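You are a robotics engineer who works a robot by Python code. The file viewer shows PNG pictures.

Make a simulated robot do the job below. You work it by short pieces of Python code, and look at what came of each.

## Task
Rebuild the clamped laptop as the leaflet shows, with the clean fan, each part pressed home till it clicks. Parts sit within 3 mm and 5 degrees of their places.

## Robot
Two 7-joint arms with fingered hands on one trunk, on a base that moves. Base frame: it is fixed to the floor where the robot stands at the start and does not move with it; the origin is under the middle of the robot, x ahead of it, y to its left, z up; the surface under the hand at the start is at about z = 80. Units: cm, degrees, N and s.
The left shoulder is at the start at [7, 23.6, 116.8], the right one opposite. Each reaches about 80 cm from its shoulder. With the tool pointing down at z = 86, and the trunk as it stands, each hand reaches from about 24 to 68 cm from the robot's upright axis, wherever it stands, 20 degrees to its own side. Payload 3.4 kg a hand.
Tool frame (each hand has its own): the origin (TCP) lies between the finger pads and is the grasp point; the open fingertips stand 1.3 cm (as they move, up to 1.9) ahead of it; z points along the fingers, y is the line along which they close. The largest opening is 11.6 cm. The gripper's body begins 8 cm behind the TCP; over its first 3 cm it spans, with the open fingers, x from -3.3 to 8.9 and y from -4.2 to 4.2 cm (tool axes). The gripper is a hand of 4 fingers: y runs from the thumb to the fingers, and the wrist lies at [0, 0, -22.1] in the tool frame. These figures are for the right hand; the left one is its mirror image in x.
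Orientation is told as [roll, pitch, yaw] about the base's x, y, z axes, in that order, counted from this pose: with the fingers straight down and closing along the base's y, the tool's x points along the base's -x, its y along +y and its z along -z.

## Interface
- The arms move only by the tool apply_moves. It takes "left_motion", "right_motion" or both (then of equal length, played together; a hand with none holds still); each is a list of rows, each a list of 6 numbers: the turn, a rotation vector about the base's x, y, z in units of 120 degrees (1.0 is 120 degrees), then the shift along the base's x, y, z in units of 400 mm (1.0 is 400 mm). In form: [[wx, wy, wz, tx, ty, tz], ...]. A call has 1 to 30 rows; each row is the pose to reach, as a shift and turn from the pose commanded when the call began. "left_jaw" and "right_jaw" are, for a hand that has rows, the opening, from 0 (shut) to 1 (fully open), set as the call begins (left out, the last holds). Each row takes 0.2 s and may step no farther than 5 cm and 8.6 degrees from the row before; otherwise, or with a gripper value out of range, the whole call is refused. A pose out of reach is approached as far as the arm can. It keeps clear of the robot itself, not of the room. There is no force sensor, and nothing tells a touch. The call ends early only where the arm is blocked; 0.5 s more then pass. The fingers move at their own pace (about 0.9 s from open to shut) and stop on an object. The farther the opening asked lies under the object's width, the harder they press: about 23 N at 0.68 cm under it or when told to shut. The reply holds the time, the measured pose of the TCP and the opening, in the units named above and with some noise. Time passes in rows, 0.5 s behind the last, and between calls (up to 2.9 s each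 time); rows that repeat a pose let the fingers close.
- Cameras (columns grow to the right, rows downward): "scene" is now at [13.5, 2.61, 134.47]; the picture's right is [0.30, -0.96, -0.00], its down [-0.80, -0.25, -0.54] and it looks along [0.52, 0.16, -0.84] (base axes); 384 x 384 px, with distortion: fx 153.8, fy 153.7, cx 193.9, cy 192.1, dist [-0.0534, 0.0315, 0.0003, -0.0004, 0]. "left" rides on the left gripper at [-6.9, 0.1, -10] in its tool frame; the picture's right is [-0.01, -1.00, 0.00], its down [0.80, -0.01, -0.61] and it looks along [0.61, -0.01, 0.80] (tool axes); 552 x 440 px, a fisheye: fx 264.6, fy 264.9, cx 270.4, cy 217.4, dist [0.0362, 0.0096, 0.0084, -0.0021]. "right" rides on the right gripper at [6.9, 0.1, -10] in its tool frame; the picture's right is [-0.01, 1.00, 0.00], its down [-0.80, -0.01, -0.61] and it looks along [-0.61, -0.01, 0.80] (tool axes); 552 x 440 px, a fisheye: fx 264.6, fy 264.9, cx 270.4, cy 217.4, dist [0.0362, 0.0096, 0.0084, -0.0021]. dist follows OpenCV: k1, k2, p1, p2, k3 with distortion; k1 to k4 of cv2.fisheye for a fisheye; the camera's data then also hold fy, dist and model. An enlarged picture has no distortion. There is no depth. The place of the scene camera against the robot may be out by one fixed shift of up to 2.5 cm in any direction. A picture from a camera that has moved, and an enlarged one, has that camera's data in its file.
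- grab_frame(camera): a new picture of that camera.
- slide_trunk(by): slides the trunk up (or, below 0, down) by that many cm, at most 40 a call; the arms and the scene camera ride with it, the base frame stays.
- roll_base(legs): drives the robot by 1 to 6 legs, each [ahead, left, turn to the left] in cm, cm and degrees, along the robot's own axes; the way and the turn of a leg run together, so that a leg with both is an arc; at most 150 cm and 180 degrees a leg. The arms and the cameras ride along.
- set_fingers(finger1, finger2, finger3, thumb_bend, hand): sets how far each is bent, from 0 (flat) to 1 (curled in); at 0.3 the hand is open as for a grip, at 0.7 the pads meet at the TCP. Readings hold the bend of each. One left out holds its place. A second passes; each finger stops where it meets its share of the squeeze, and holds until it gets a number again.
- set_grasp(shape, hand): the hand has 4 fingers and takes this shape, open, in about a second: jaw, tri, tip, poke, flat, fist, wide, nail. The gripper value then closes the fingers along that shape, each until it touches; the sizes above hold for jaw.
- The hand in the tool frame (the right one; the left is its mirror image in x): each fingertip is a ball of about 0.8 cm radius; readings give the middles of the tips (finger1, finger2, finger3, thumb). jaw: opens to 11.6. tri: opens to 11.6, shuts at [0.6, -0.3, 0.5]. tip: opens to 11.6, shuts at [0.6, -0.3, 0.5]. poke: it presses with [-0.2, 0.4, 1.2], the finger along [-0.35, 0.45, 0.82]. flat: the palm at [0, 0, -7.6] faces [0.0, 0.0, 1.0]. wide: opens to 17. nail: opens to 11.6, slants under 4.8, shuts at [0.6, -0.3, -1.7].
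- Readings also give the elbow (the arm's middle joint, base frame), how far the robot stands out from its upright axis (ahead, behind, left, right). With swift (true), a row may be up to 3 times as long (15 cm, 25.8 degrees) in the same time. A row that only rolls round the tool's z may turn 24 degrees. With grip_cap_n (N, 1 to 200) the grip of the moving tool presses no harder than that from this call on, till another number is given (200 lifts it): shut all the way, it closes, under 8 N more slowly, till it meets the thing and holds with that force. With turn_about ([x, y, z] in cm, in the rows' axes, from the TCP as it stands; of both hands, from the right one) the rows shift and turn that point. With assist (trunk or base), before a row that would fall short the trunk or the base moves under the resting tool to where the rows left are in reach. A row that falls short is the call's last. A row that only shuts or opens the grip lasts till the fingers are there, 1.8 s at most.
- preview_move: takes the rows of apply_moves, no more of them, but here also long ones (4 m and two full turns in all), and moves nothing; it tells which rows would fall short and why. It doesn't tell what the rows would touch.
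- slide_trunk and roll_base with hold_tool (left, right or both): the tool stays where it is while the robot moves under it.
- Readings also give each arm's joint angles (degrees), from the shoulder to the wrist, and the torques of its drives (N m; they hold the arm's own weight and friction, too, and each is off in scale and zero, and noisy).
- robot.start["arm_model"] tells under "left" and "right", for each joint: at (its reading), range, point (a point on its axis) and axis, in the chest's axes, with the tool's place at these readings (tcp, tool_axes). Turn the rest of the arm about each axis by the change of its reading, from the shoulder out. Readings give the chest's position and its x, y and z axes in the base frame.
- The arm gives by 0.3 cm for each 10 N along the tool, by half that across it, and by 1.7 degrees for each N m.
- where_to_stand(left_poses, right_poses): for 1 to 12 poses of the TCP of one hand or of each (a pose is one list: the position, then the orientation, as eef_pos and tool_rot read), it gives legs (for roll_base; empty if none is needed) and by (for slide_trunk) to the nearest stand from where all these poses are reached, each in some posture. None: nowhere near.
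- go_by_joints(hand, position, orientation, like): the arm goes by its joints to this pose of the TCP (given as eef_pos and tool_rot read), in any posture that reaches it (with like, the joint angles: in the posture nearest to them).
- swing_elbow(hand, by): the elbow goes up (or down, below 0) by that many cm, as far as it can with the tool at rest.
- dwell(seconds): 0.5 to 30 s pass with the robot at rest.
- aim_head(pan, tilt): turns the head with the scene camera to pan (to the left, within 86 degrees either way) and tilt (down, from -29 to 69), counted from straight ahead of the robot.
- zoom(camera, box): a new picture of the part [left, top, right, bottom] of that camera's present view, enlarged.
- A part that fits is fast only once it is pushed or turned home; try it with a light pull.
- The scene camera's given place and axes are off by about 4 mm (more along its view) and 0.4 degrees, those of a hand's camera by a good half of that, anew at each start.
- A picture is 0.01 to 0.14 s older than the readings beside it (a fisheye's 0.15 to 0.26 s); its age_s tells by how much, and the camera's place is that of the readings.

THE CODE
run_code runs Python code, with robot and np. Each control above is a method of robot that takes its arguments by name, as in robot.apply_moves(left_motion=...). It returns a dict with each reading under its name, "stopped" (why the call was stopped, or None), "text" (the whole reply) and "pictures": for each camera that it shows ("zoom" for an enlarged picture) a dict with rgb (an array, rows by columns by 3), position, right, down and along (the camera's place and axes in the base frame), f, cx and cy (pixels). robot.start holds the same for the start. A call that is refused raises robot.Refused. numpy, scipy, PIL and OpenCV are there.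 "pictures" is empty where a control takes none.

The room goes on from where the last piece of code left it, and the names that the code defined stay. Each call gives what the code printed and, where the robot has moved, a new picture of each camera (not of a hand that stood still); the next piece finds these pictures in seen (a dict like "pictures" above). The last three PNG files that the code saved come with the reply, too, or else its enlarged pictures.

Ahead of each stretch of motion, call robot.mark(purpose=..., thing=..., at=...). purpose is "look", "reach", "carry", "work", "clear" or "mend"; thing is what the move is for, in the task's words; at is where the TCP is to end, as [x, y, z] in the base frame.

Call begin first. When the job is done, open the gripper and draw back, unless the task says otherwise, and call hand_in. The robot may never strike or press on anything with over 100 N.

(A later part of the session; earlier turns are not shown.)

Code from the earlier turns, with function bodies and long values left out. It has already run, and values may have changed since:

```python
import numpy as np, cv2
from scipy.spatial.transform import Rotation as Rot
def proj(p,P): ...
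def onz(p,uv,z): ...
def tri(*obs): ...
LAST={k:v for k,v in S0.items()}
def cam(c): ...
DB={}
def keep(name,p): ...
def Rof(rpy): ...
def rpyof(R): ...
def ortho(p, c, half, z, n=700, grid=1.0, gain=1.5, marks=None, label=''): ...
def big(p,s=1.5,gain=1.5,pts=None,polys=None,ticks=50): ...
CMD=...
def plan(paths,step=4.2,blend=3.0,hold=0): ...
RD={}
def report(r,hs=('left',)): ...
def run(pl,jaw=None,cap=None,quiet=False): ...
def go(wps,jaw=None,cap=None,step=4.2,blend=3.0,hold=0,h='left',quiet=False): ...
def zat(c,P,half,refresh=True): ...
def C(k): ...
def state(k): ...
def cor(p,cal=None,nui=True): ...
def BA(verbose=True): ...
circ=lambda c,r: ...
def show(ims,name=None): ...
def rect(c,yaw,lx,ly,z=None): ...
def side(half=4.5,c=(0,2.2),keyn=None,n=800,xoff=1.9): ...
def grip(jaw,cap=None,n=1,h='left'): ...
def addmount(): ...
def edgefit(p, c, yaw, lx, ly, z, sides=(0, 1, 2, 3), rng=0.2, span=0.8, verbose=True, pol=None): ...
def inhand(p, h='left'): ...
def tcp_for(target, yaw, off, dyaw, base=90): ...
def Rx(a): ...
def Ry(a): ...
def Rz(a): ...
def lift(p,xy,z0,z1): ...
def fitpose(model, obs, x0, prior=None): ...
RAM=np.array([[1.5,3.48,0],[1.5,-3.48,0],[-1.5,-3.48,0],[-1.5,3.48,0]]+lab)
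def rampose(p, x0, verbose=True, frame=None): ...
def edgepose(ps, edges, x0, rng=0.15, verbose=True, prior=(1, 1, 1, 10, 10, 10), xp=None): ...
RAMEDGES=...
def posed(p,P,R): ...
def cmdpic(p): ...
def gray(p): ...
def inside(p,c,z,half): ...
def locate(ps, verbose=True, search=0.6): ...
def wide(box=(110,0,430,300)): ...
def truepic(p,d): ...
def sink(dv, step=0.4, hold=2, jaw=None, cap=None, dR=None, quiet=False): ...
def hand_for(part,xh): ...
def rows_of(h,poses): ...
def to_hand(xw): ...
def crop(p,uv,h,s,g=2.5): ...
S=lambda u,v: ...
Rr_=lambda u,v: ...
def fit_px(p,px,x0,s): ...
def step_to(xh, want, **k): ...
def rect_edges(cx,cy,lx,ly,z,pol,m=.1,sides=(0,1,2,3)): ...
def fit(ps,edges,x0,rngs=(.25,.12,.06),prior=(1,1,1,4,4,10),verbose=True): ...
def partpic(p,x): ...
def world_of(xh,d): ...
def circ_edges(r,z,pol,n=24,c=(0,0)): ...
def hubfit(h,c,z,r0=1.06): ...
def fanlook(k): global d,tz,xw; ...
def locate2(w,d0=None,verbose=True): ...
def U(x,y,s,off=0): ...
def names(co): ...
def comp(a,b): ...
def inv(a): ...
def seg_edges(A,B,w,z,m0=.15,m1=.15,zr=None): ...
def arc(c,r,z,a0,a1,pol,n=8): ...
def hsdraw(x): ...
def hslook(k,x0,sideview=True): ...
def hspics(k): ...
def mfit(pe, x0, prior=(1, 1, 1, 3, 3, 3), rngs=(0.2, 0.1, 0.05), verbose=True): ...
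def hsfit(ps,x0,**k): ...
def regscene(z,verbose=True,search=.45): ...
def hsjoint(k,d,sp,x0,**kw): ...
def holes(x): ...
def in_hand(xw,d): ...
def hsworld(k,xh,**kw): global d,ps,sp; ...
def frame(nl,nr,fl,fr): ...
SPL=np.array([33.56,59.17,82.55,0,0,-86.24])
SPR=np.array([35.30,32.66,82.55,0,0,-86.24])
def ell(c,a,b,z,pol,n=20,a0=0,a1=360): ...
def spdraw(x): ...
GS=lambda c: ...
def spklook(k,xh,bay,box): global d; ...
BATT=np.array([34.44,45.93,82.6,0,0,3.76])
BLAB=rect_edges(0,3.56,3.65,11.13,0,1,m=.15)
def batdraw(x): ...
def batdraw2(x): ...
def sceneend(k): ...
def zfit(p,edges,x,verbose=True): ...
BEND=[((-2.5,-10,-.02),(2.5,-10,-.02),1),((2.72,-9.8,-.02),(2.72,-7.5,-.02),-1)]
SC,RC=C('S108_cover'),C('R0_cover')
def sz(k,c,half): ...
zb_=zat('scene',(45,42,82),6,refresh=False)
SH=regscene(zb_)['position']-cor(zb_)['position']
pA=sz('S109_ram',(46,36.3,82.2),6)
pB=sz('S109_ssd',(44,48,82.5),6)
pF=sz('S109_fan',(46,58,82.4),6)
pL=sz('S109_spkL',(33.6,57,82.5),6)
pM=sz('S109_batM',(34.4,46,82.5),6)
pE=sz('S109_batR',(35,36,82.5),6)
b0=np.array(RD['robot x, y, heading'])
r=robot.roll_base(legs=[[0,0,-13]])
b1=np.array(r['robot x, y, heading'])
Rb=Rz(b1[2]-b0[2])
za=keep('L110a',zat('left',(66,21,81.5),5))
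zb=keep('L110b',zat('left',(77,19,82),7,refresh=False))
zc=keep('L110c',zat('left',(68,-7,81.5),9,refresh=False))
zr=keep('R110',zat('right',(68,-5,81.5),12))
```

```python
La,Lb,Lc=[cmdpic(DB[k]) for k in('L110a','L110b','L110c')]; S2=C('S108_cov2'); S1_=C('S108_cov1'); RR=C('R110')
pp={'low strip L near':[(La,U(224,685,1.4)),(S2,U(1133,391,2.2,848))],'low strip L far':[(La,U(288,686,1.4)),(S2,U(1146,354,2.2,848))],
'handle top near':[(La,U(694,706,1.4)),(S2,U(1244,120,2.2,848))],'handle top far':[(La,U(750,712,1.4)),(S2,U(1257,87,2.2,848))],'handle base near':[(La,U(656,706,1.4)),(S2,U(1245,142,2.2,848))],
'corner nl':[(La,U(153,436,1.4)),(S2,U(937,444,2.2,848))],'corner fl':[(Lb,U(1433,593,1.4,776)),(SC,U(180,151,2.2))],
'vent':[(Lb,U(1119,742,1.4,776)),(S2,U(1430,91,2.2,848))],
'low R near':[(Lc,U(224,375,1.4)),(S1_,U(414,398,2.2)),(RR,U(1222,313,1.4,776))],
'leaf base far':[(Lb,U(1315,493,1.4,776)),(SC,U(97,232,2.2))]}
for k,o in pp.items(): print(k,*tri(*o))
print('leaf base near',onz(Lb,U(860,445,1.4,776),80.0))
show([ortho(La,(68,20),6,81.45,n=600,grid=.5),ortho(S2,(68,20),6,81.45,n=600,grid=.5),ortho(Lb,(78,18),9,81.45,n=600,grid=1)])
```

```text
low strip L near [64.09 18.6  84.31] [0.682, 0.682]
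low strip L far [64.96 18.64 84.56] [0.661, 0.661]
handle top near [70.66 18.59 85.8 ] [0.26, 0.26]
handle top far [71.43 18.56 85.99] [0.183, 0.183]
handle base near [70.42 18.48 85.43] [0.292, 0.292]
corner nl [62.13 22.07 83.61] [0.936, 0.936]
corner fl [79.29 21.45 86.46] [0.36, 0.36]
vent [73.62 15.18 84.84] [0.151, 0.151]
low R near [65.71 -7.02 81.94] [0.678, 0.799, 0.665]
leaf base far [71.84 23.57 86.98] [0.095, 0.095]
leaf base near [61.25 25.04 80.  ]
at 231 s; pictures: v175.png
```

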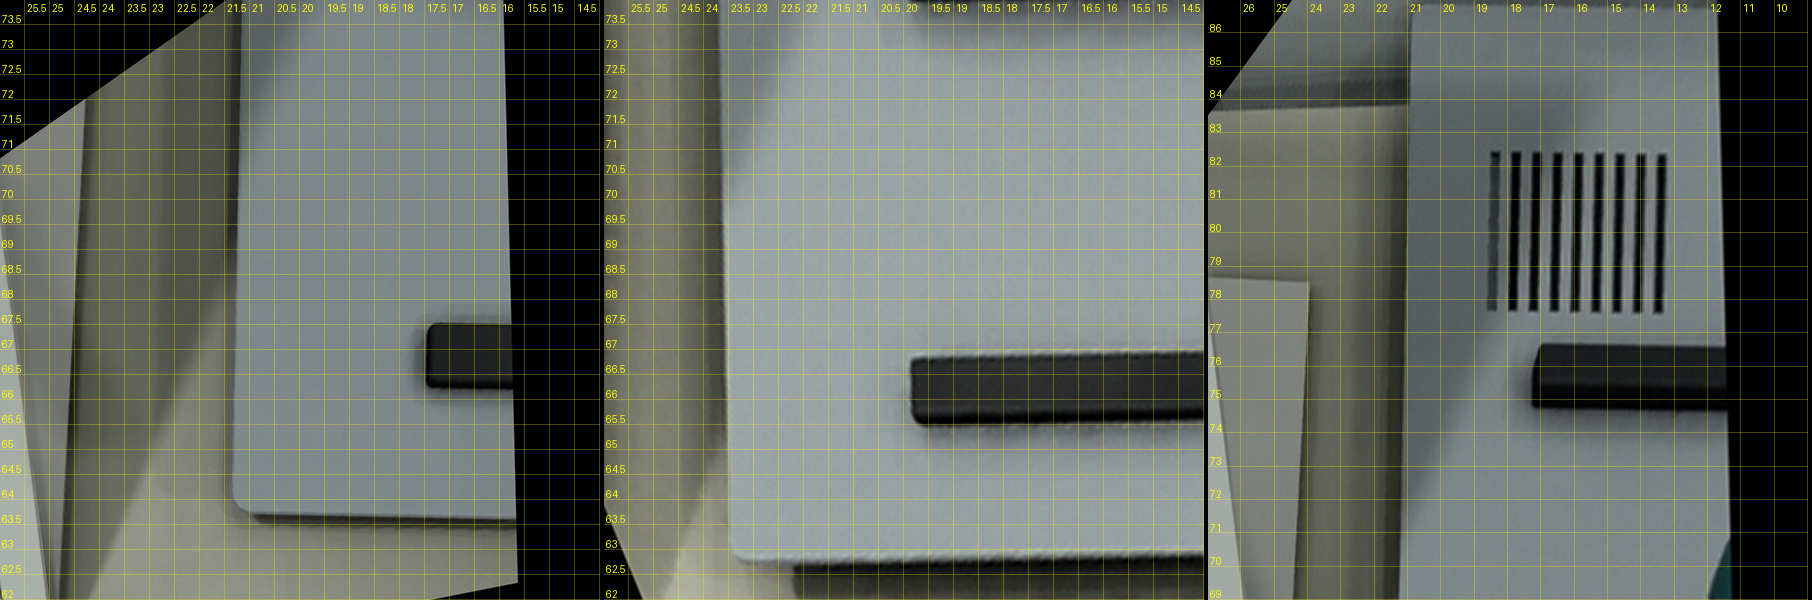

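```python
p=cam('scene'); print(p.get('age_s'),cam('left').get('age_s'),cam('right').get('age_s'))
z=cor(zat('scene',(45,42,82),8)); z2=cor(zat('scene',(70,-3,81.5),10,refresh=False))
show([ortho(z,(45,40),7,81.68,n=600),ortho(C('S109_ram'),(45,40),7,81.68,n=600),ortho(z2,(70,-3),9,81.45,n=600)])
q=regscene(DB.setdefault('S110b',zat('scene',(45,42,82),6)),search=1.5)
```

```text
0.044 0.235 0.212
scene shift [ 0.29 -0.18  0.  ] n 39 34
at 231 s; pictures: v176.png
```

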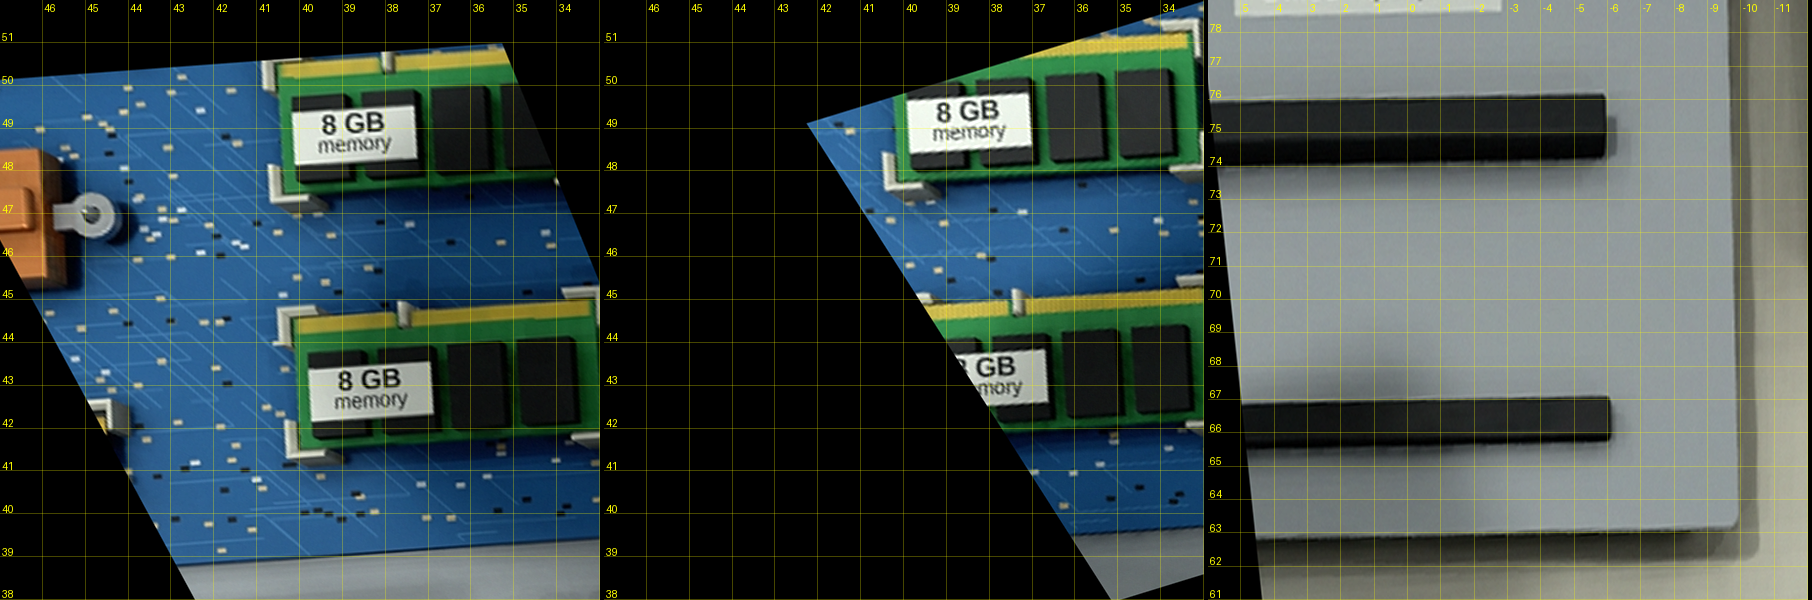

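```python
COV=np.array([74.85,6.8,81.45,0,0,1.1])
P,R=hand_for(COV+[0,0,.75,0,0,0],np.array([-.13,0,.8-3.5,0,0,0])); P=P+[.12,.1,0]; print(P,rpyof(R))
pl=plan({'left':[(P+[-3,.6,2.5],R),(P,R)]},step=4.2,blend=3.0,hold=3)
pv=robot.preview_move(left_motion=rows_of('left',pl['left'])); print(pv['text'])
if 'every row is in reach' in pv['text']:
    robot.mark(purpose='reach',thing='bottom cover',at=[float(v) for v in P])
    r=run(pl,{'left':3.0},cap=20)
    keep('L111full',dict(cam('left'),cam='left'))
    w=keep('L111',wide((130,0,410,330))); wl=keep('L111l',wide((0,0,280,330))); wr=keep('L111r',wide((270,0,552,330)))
    show([big(wl,1.1),big(w,1.1),big(wr,1.1)])
```

```text
[75.1  6.9 84.9] [ 0.   0.  91.1]
every row is in reach
left fingertips at the last pose, as now bent (base frame): [[71.8, 8.7, 86.3], [71.9, 4.9, 86.3], [78.1, 5.1, 86.2], [78.0, 8.9, 86.3]]
left t 232.8 stopped None pos [74.91, 6.87, 85.17] rot [0.2, -0.3, 90.9] w 2.95 | err [-0.19 -0.03  0.27]
   tips [[-1.9, 2.29, -1.72], [1.81, 2.37, -1.73], [1.86, -2.4, -1.72], [-1.97, -2.23, -1.87]] bend [0.64, 0.64, 0.63, 0.48]
   q [84.7, 21.6, -100.2, 46.5, -85.2, 77.9, 38.8] tq [10.92, -0.97, 4.53, -0.58, -0.15, -0.06, 0.06]
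at 233 s; pictures: scene, left, v177.png
```

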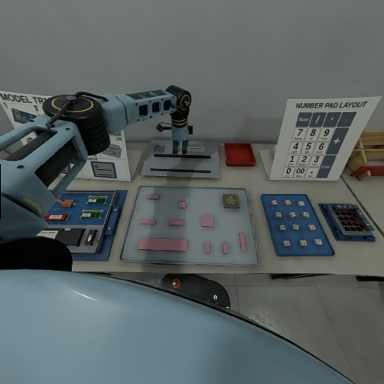

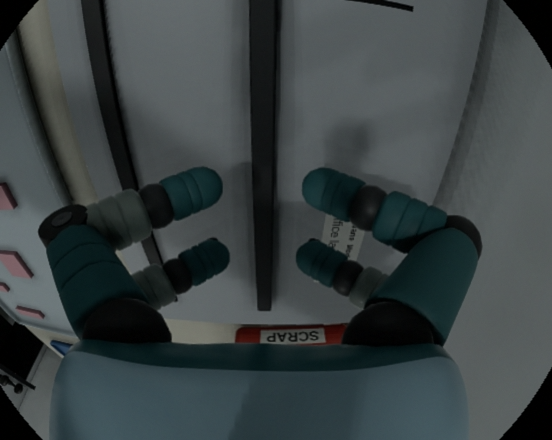

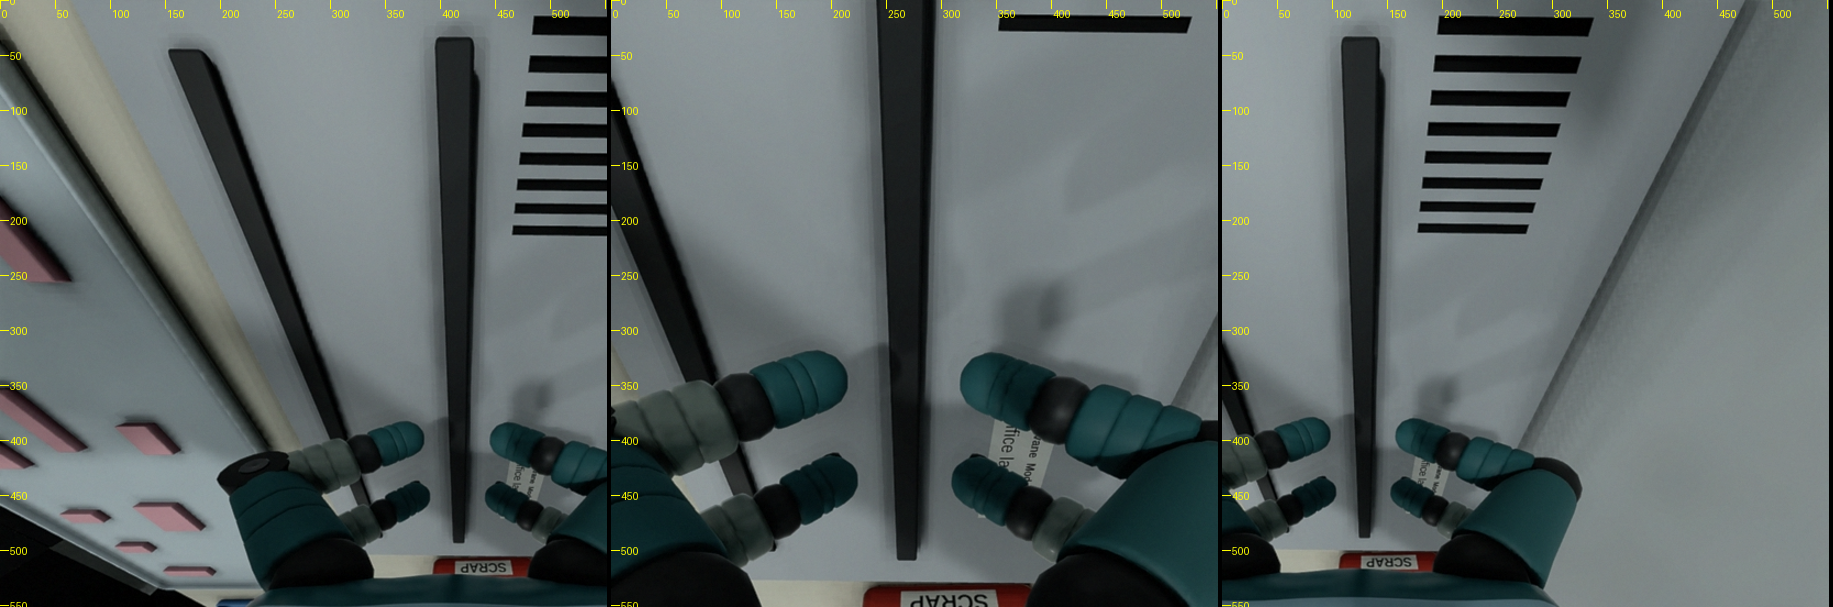

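```python
hl,hr,hm=[inhand(DB[k]) for k in('L111l','L111r','L111')]
zs=keep('S111',zat('scene',(75,7,82.3),6)); ss=cor(zs)
show([ortho(hl,(-3,0),14.5,-3.7,n=900,grid=1,gain=1.8),ortho(hr,(3,-3),14.5,-3.7,n=900,grid=1,gain=1.8)])
show([big(ss,2.2,gain=2)])
```

```text
at 233 s; pictures: v178.png, v179.png
```

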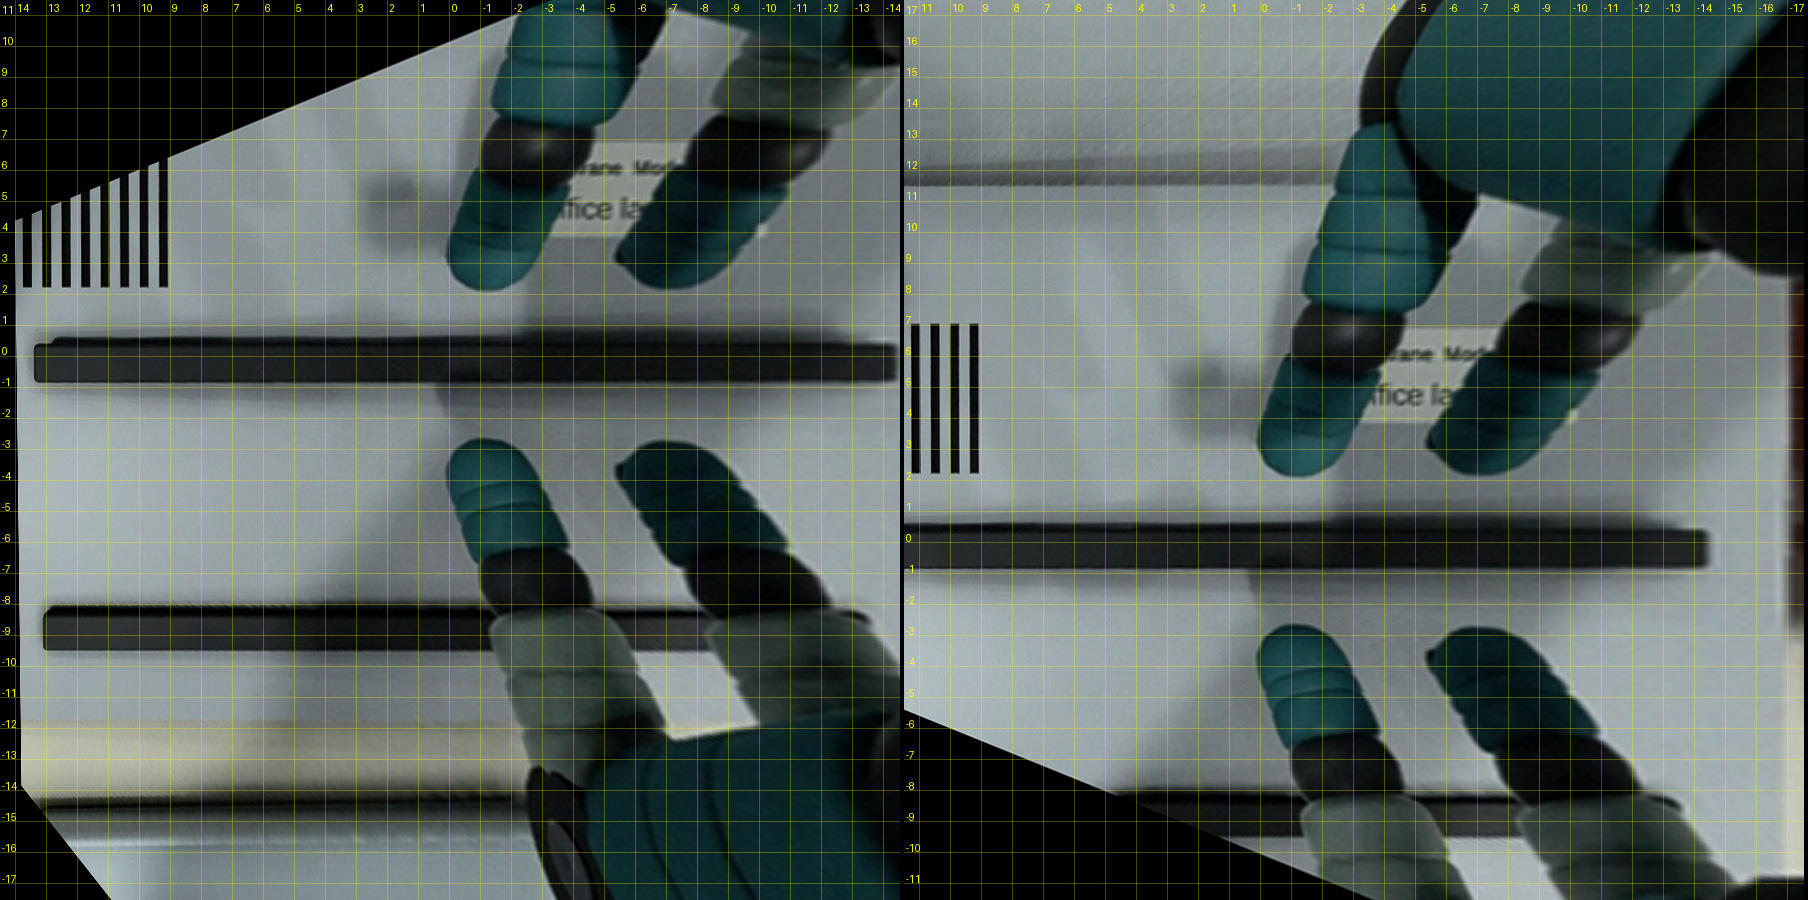

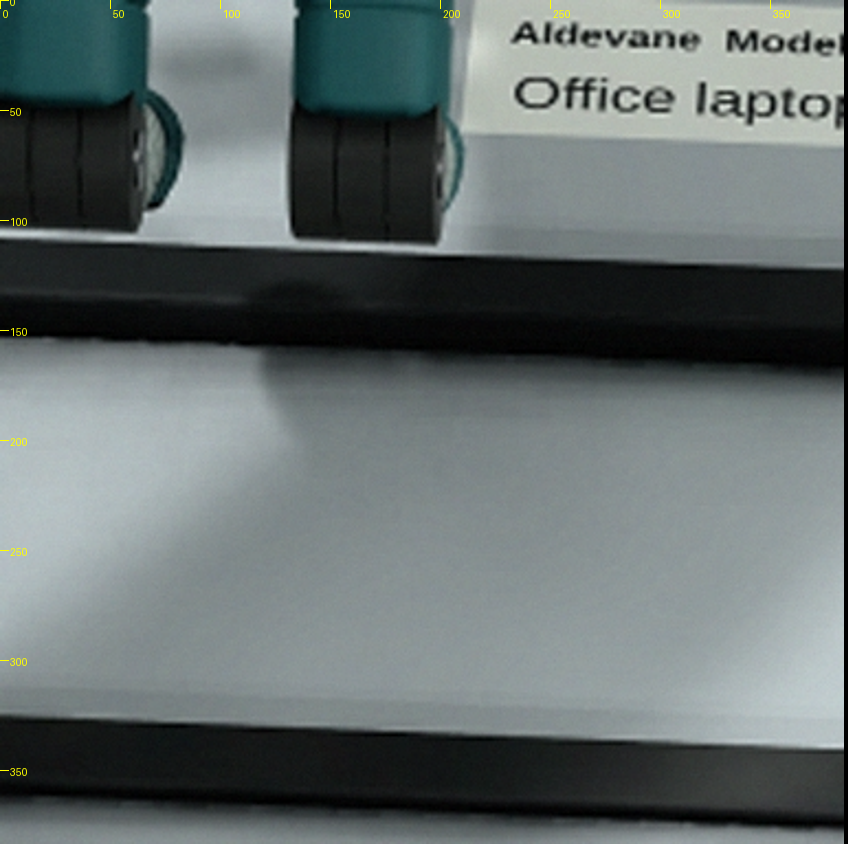

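```python
HH=.9
def covdraw(x):
    out=[rect((0,0),0,23.2,33.45,0),rect((0,0),0,1.15,25.75,HH),rect((-8.33,0),0,1.15,25.75,.4)]+[rect((4.78,9.25+.627*i),0,4.72,.27,0) for i in range(9)]
    R=Rot.from_euler('xyz',x[3:],degrees=True); return [R.apply(np.array(o,float))+x[:3] for o in out]
xc=np.array([-.21,-.02,-3.57,0,0,0.])
show([big(hl,1.3,gain=1.8,polys=covdraw(xc)),big(hr,1.3,gain=1.8,polys=covdraw(xc))])
robot.mark(purpose='reach',thing='bottom cover',at=[74.95,6.9,81.5])
r=sink([-.06,0,-3.5],step=1.2,hold=3,jaw=1.05,cap=20)
def covpics(k):
    return [inhand(keep(k+s,wide(b))) for s,b in(('l',(0,0,280,330)),('r',(270,0,552,330)),('',(130,0,410,330)))]
ps=covpics('L112'); x0=np.array([-.15,0,-.07,0,0,0.])
show([big(q,1.05,gain=1.8,polys=covdraw(x0)) for q in ps])
```

```text
left t 234.5 stopped None pos [75.01, 6.93, 81.68] rot [0.1, -0.3, 90.9] w 0.97 | err [-0.03  0.03  0.28]
   tips [[-1.86, 1.28, -1.7], [1.96, 1.28, -1.7], [1.94, -1.22, -1.72], [-1.89, -1.27, -1.76]] bend [0.72, 0.72, 0.72, 0.48]
   q [81.0, 19.2, -100.5, 41.9, -85.7, 74.7, 36.8] tq [10.8, -0.75, 4.56, -1.15, -0.12, 0.04, 0.02]
at 235 s; pictures: scene, left, v180.png, v181.png
```

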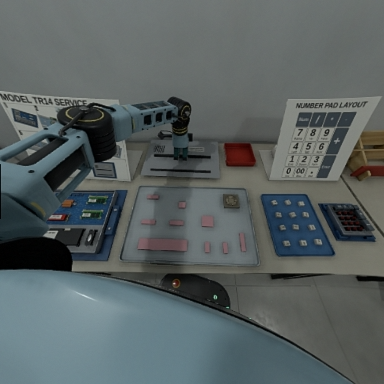

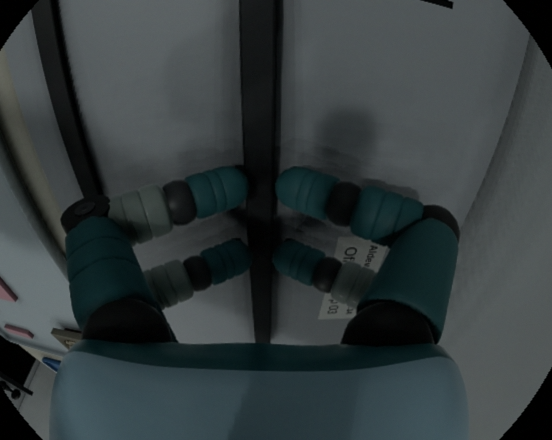

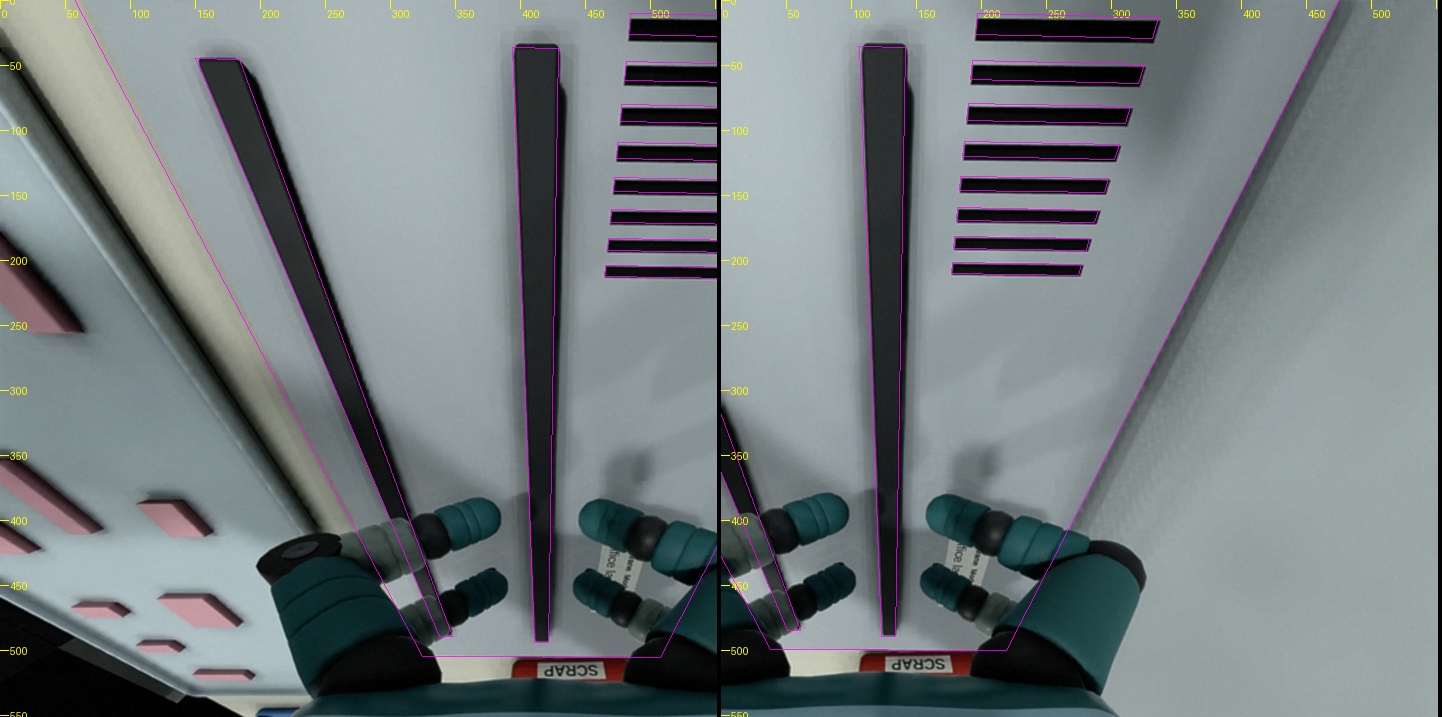

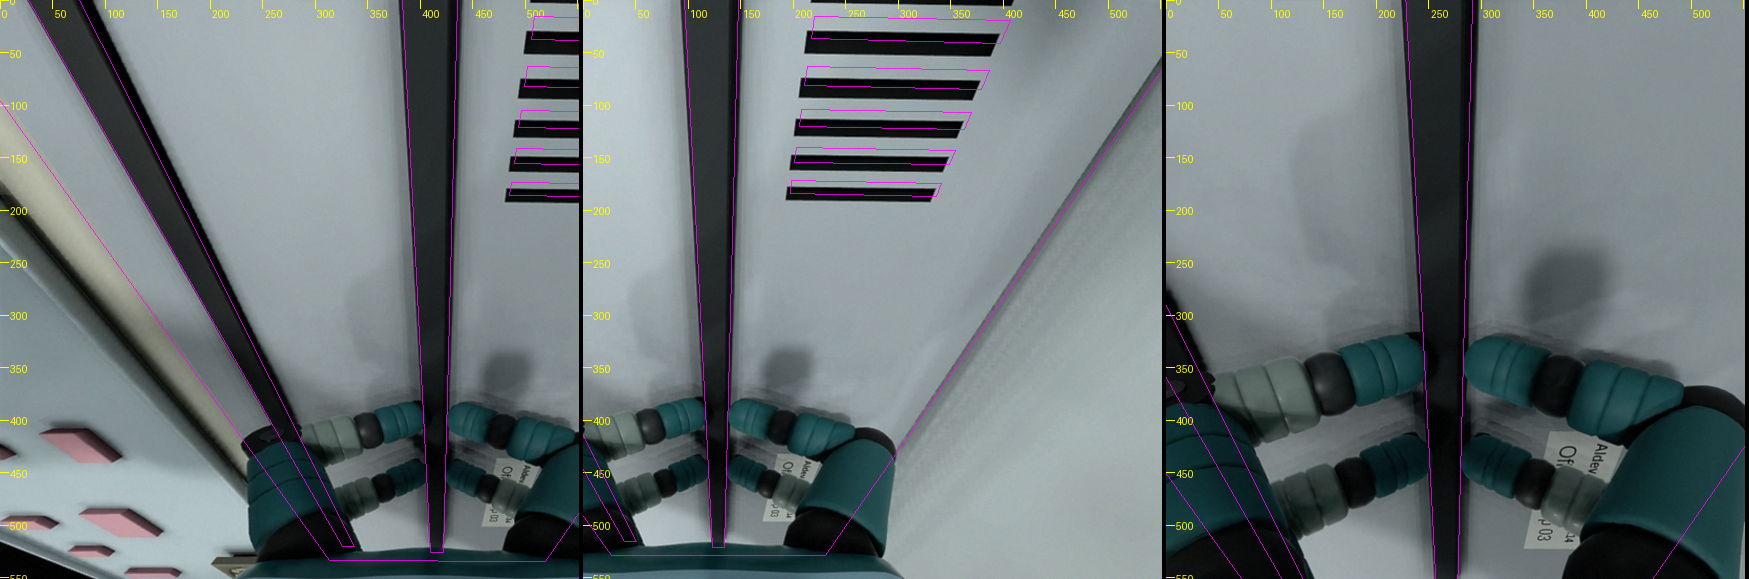

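```python
VY=9.21
def covdraw(x):
    out=[rect((0,0),0,23.2,33.45,0),rect((0,0),0,1.15,25.75,HH),rect((-8.33,0),0,1.15,25.75,.4)]+[rect((4.78,VY+.627*i),0,4.72,.27,0) for i in range(9)]
    R=Rot.from_euler('xyz',x[3:],degrees=True); return [R.apply(np.array(o,float))+x[:3] for o in out]
E_vent=sum([rect_edges(4.78,VY+.627*i,4.72,.27,0,-1,m=.05,sides=(0,1,2,3)) for i in range(4)],[])
E_low=[((-8.905,9,.38),(-8.905,1,.38),-1)]; E_han=[((-.575,10,HH-.03),(-.575,3,HH-.03),-1)]
E_end=[((-.45,-12.875,HH-.03),(.45,-12.875,HH-.03),-1)]
E_rear=[((11.6,1,-.02),(11.6,9,-.02),1)]
E_lab=[]
def covfit(ps,x0,**k):
    k.setdefault('prior',(1,1,1,6,6,3)); k.setdefault('rngs',(.12,.1,.07,.05))
    return mfit([(ps[0],E_low+E_han+E_end),(ps[1],E_vent+E_rear)],x0,**k)
xr=covfit([hl,hr],xc,prior=(1,1,1,.2,.2,3))
x1=covfit(ps,x0+[-.1,-.08,-.05,0,0,0],prior=(1,1,1,.2,.2,3))
show([big(q,1.3,gain=1.8,polys=covdraw(x1)) for q in ps[:2]])
```

```text
pose [-0.18 -0.01 -3.55 -0.02  0.06  0.09] n [159 464] median mm 0.06 inl 1.00
pose [-0.24 -0.08 -0.1  -0.29  0.13  0.09] n [150 464] median mm 0.06 inl 1.00
at 235 s; pictures: v182.png
```

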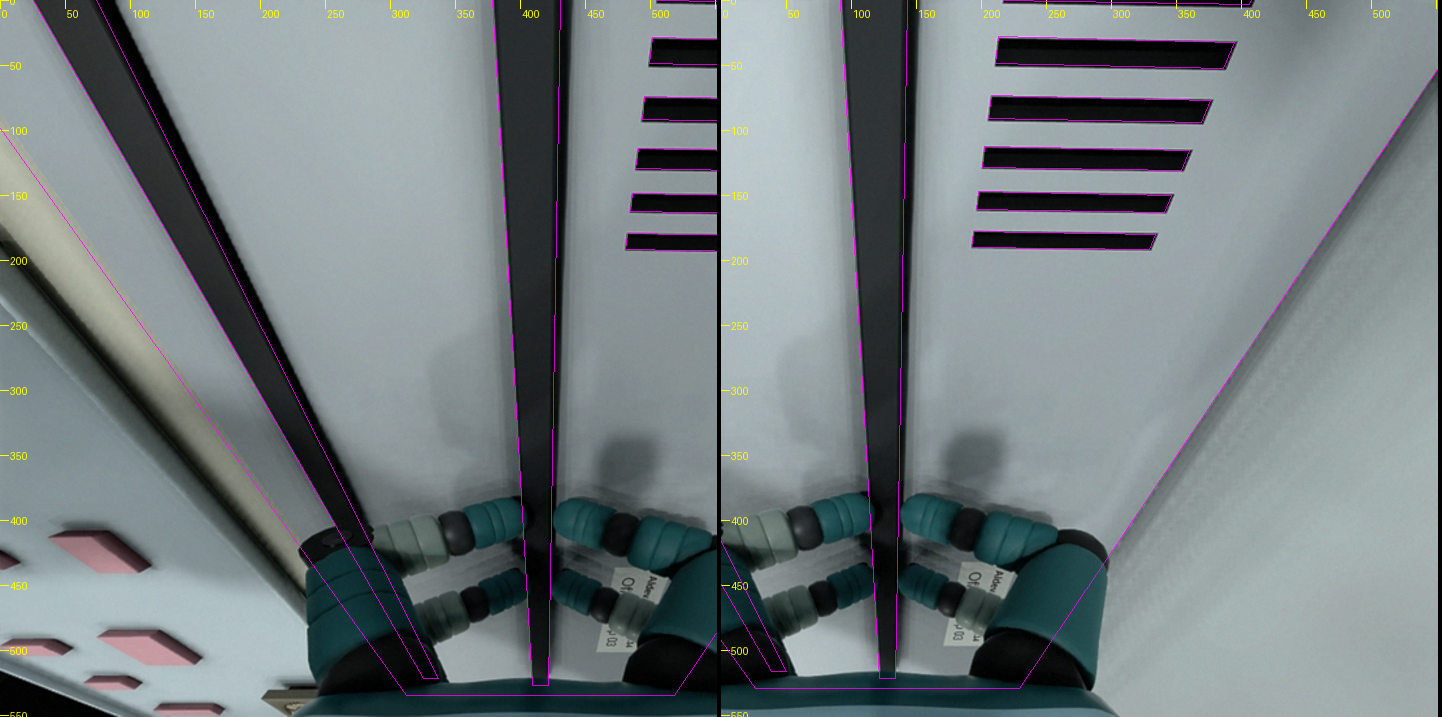

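```python
r=sink([-.11,-.05,-.22],step=.25,hold=0,quiet=True)
r=sink([0,0,-.08],step=.1,hold=2,jaw=0,cap=12)
ps=covpics('L113'); x2=covfit(ps,x1+[.1,.05,.1,0,0,0])
show([big(q,1.3,gain=1.8,polys=covdraw(x2)) for q in ps[1:]])
```

```text
left t 237.0 stopped None pos [74.74, 6.78, 81.51] rot [0.1, -0.3, 90.9] w 0.43 | err [-0.19 -0.07  0.41]
   tips [[-1.89, 0.9, -1.75], [1.93, 0.89, -1.81], [1.77, -0.86, -1.83], [-1.87, -0.94, -1.8]] bend [0.74, 0.75, 0.75, 0.5]
   q [80.7, 19.1, -100.6, 41.8, -85.8, 74.4, 36.8] tq [8.93, -1.61, 3.56, -1.16, -0.09, -0.05, 0.0]
pose [-0.12 -0.01  0.11 -0.18  0.21  0.05] n [150 464] median mm 0.06 inl 1.00
at 237 s; pictures: scene, left, v183.png
```

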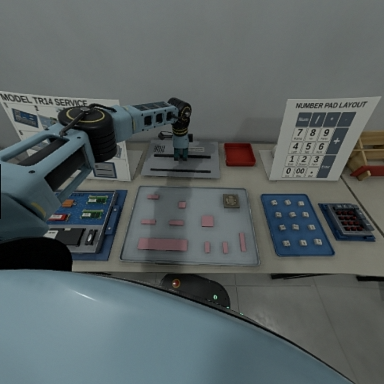

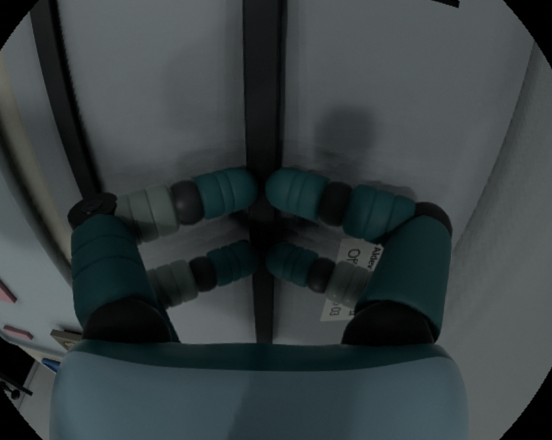

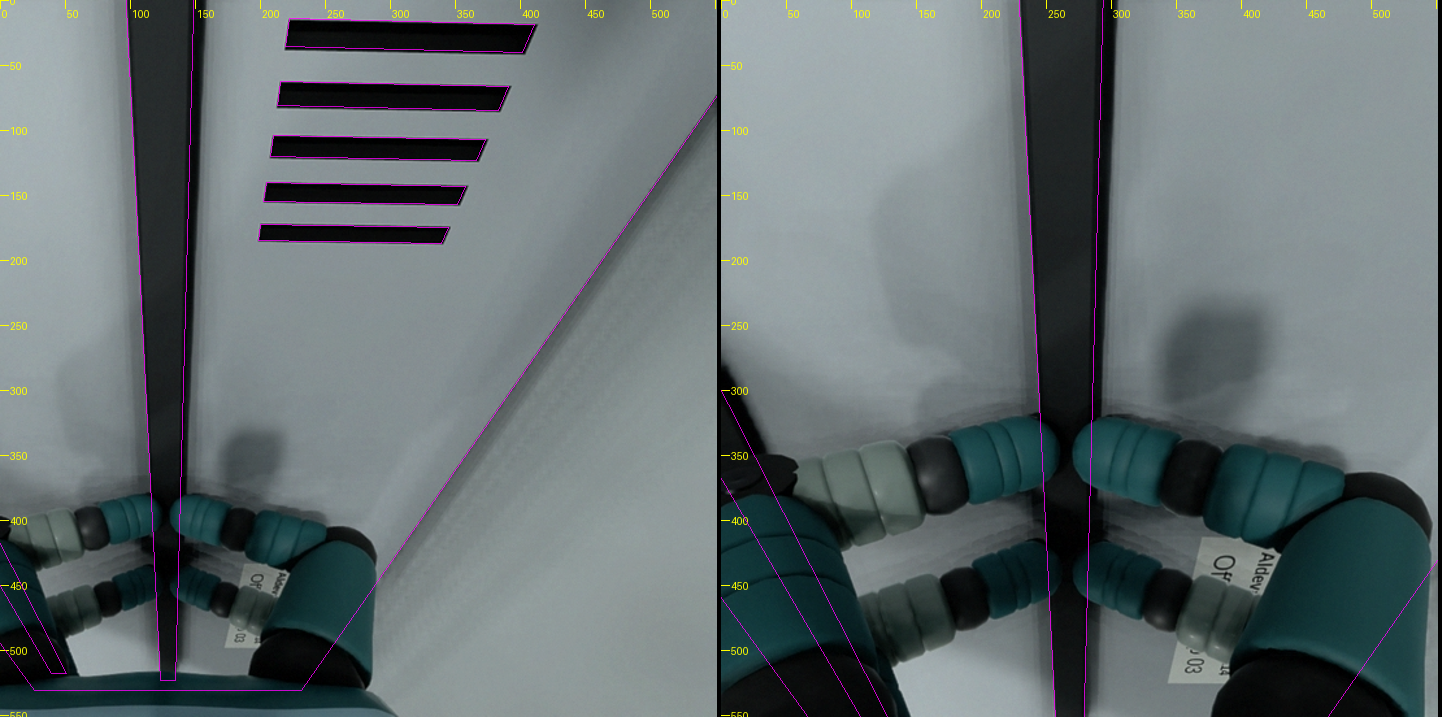

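```python
robot.mark(purpose='carry',thing='bottom cover',at=[41.1,46.3,83.3])
Pc,Rc=CMD['left']
r=run({'left':[(Pc+[-.12*z_,0,z_],Rc) for z_ in(.2,.45,.8,1.2,1.6,1.8,1.8,1.8)]})
ps=covpics('L114'); x3=covfit(ps,x2,rngs=(.25,.12,.07,.05))
zs=keep('S114',zat('scene',(72,7,82.5),22))
show([big(ps[1],1.3,gain=1.8,polys=covdraw(x3)),big(zs,2)])
```

```text
left t 238.7 stopped None pos [74.59, 6.75, 83.09] rot [0.1, -0.3, 90.9] w 0.33 | err [-0.12 -0.1   0.19]
   tips [[-1.94, 0.9, -1.76], [1.93, 0.89, -1.81], [1.77, -0.86, -1.83], [-1.87, -0.94, -1.8]] bend [0.74, 0.74, 0.75, 0.5]
   q [82.7, 21.4, -100.5, 46.4, -86.0, 75.8, 39.0] tq [11.04, -1.43, 5.6, -1.53, -0.08, 0.15, -0.04]
pose [-0.03 -0.02 -0.21  1.65 -0.18  0.7 ] n [138 386] median mm 0.12 inl 0.95
at 239 s; pictures: scene, left, v184.png
```

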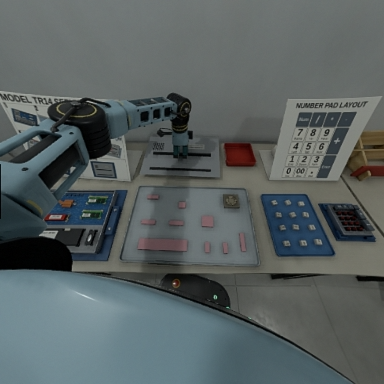

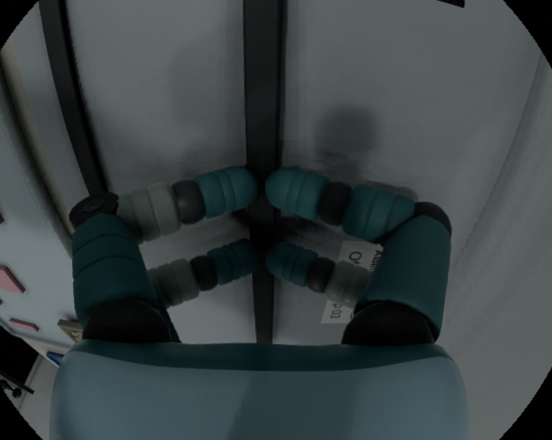

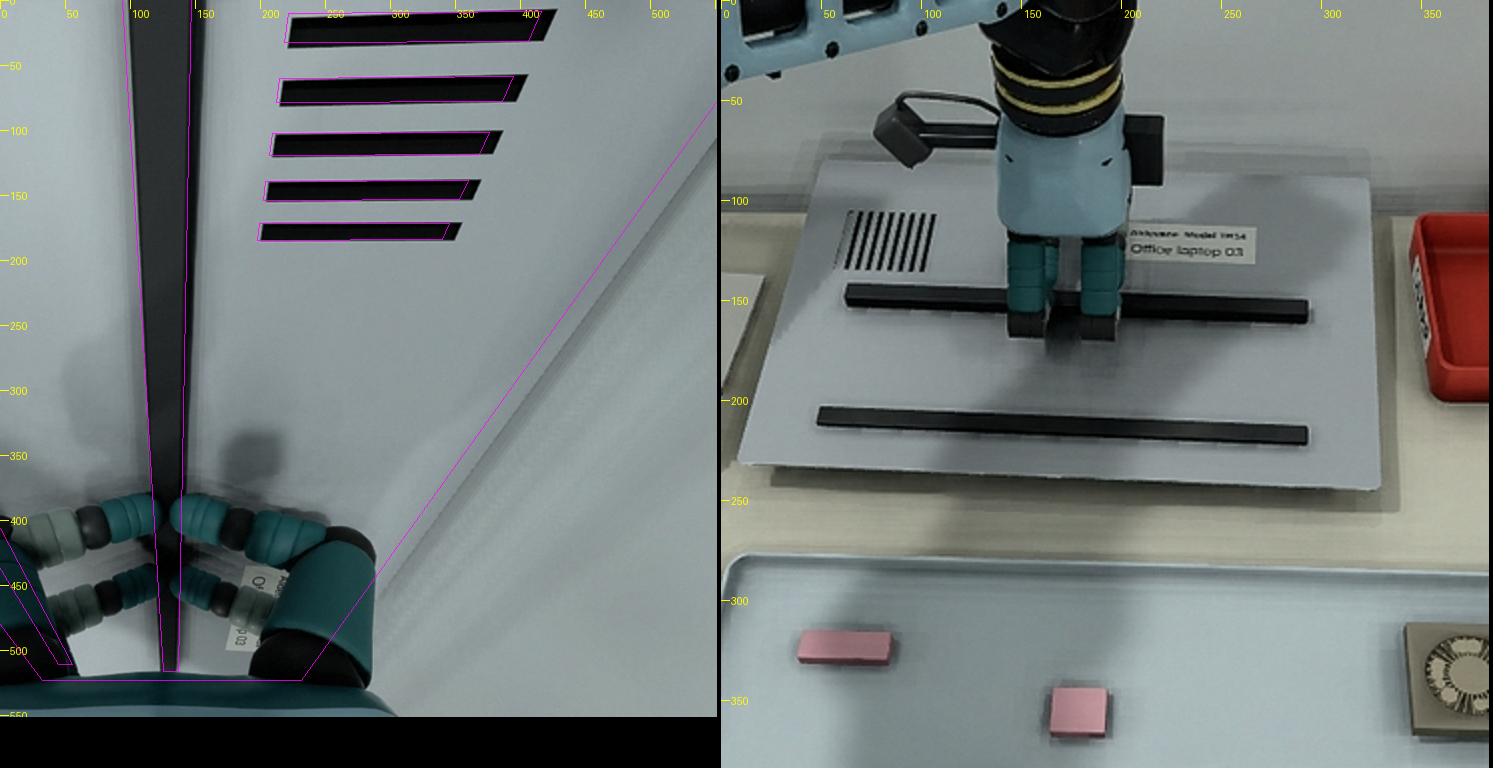

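```python
def rollabout(x,a,b=0):
    piv=np.array([0,0,.6,0,0,0.]); return comp(comp(comp(x,piv),np.array([0,0,0,b,a,0.])),inv(piv))
def covscore(ps,x):
    sc=0
    for p,edges in((ps[0],E_low+E_han+E_end),(ps[1],E_vent+E_rear)):
        g=p.setdefault('g',cv2.GaussianBlur(p['rgb'].astype(np.float32).sum(2),(0,0),1.5)); R=Rot.from_euler('xyz',x[3:],degrees=True).as_matrix()
        for A,B,pol in edges:
            A=np.array(A,float);B=np.array(B,float); t=(B-A)/np.linalg.norm(B-A); n=np.cross([0,0,1.],t); Q=A+np.linspace(0,1,5)[:,None]*(B-A)
            u1=proj(p,(Q+.08*n)@R.T+x[:3]).astype(np.float32); u2=proj(p,(Q-.08*n)@R.T+x[:3]).astype(np.float32)
            f=lambda u:cv2.remap(g,u[None,:,0].copy(),u[None,:,1].copy(),cv2.INTER_LINEAR,borderMode=cv2.BORDER_REPLICATE)[0]
            sc+=pol*np.mean(f(u1)-f(u2))*min(np.linalg.norm(B-A),2)
    return sc
def covauto(ps,x0,rolls=np.arange(-12,12.1,.5),pitches=(-2,-1,0,1,2)):
    best=max(((covscore(ps,rollabout(x0,a,b)),a,b) for a in rolls for b in pitches)); print('coarse',best)
    return covfit(ps,rollabout(x0,best[1],best[2]),rngs=(.2,.12,.07,.05))
x3=covauto(ps,x2)
show([big(q,1.3,gain=1.8,polys=covdraw(x3)) for q in ps[:2]])
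```

```text
coarse (np.float64(4376.604283044336), np.float64(-2.5), 0)
pose [-0.07 -0.01  0.05 -0.32 -2.73  0.04] n [150 464] median mm 0.06 inl 1.00
at 239 s; pictures: v185.png
```

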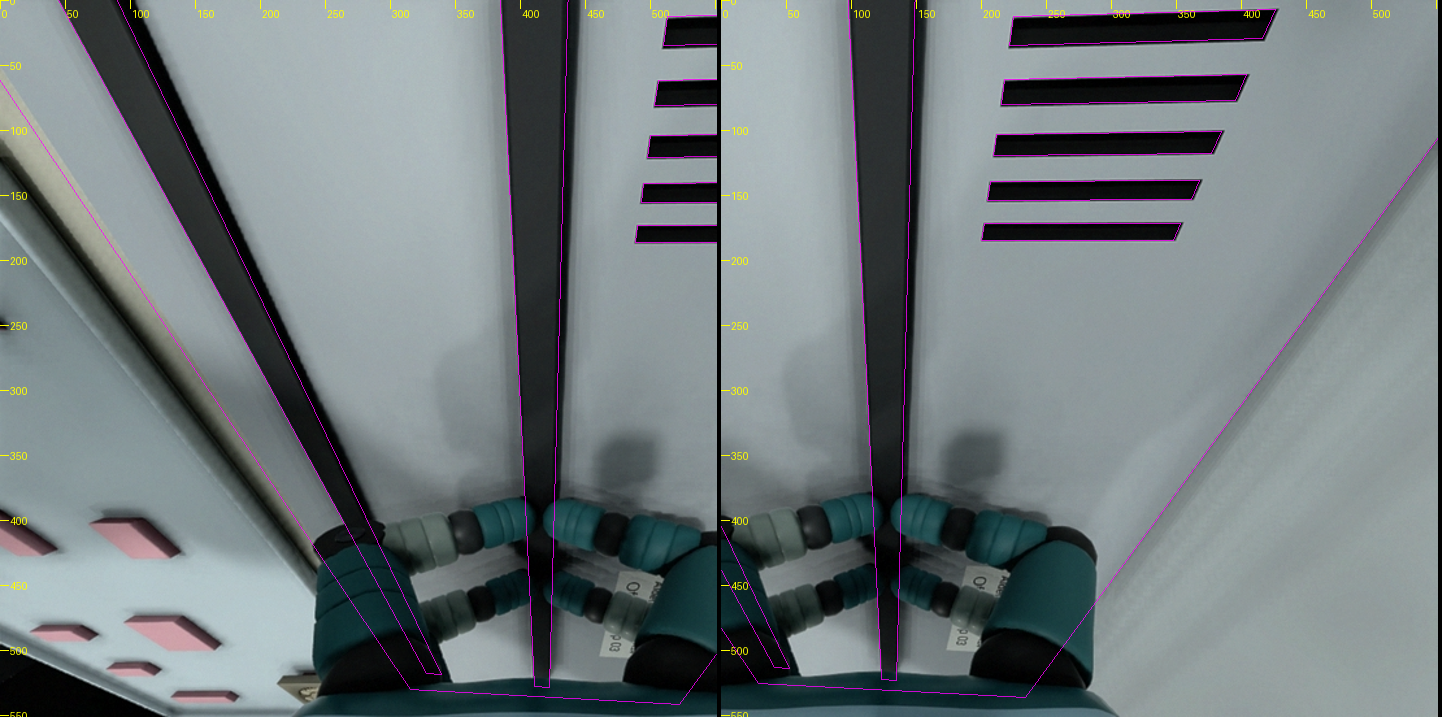

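```python
COVT=np.array([41.03,46.31,83.2,0,0,3.76])
xh=x3.copy()
P,R=hand_for(COVT+[0,0,2.5,0,0,0],xh); P=P+[.15,.1,0]; print(P,rpyof(R))
P0=CMD['left'][0]
pl=plan({'left':[(P0+[-5,0,4.2],None),(np.array([47,6.5,87.8]),[0,1.5,91]),(np.array([46.3,25,87.6]),R),(P+[1.2,-3,1.3],R),(P,R)]},step=3.4,blend=3.5,hold=3)
pv=robot.preview_move(left_motion=rows_of('left',pl['left'][:30])); print(pv['text']); print(np.array([p[0] for p in pl['left']]))
```

```text
[41.25 46.43 85.65] [ 2.74 -0.31 93.72]
every row is in reach
left fingertips at the last pose, as now bent (base frame): [[40.2, 48.2, 87.6], [40.5, 44.5, 87.7], [42.2, 44.6, 87.6], [42.0, 48.4, 87.6]]
[[73.9   6.85 83.58]
 [72.07  6.85 85.12]
 [69.3   6.83 86.68]
 [66.14  6.79 87.21]
 [62.82  6.74 87.31]
 [59.49  6.69 87.42]
 [56.17  6.64 87.52]
 [52.85  6.59 87.62]
 [49.59  6.61 87.72]
 [47.47  7.83 87.77]
 [46.84 10.62 87.76]
 [46.72 13.94 87.72]
 [46.59 17.27 87.68]
 [46.47 20.59 87.65]
 [46.27 23.9  87.6 ]
 [45.82 27.18 87.52]
 [45.16 30.44 87.41]
 [44.48 33.69 87.29]
 [43.8  36.94 87.18]
 [43.13 40.2  87.06]
 [42.38 43.4  86.8 ]
 [41.62 45.51 86.05]
 [41.25 46.43 85.65]
 [41.25 46.43 85.65]
 [41.25 46.43 85.65]
 [41.25 46.43 85.65]]
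at 239 s; pictures: scene
```

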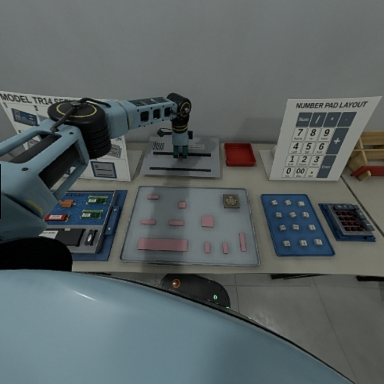

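```python
q_=regscene(keep('S114b',zat('scene',(44,38,82),6)),search=.8); SH=q_['position']-C('S114b')['position']; print(SH)
robot.mark(purpose='carry',thing='bottom cover',at=[float(v) for v in P])
PT,RT=P,R
r=go([(P0+[-5,0,4.2],None),(np.array([47.3,7.2,87.8]),[0,-1.5,91])],step=3.4,blend=3.5,hold=1)
ps=covpics('L115'); x4=covauto(ps,x3)
zs=keep('S115',zat('scene',(47,7,87),24))
show([big(ps[1],1.3,gain=1.8,polys=covdraw(x4)),big(zs,2)])
```

```text
scene shift [ 0.28 -0.18  0.  ] n 24 20
[ 0.28 -0.18  0.  ]
left t 241.4 stopped None pos [47.17, 7.26, 88.08] rot [-0.1, -1.6, 91.2] w 0.32 | err [-0.13  0.06  0.28]
   tips [[-1.94, 0.9, -1.76], [1.93, 0.89, -1.81], [1.77, -0.86, -1.83], [-1.87, -0.94, -1.8]] bend [0.74, 0.74, 0.75, 0.5]
   q [94.2, 51.4, -107.4, 130.4, -97.3, 79.1, 93.4] tq [6.22, -2.23, 7.03, -0.22, -0.01, 0.03, 0.01]
coarse (np.float64(3085.7642431255786), np.float64(-0.5), 0)
pose [-0.06 -0.02  0.04 -0.3  -3.39 -0.03] n [150 400] median mm 0.09 inl 1.00
at 241 s; pictures: scene, left, v186.png
```

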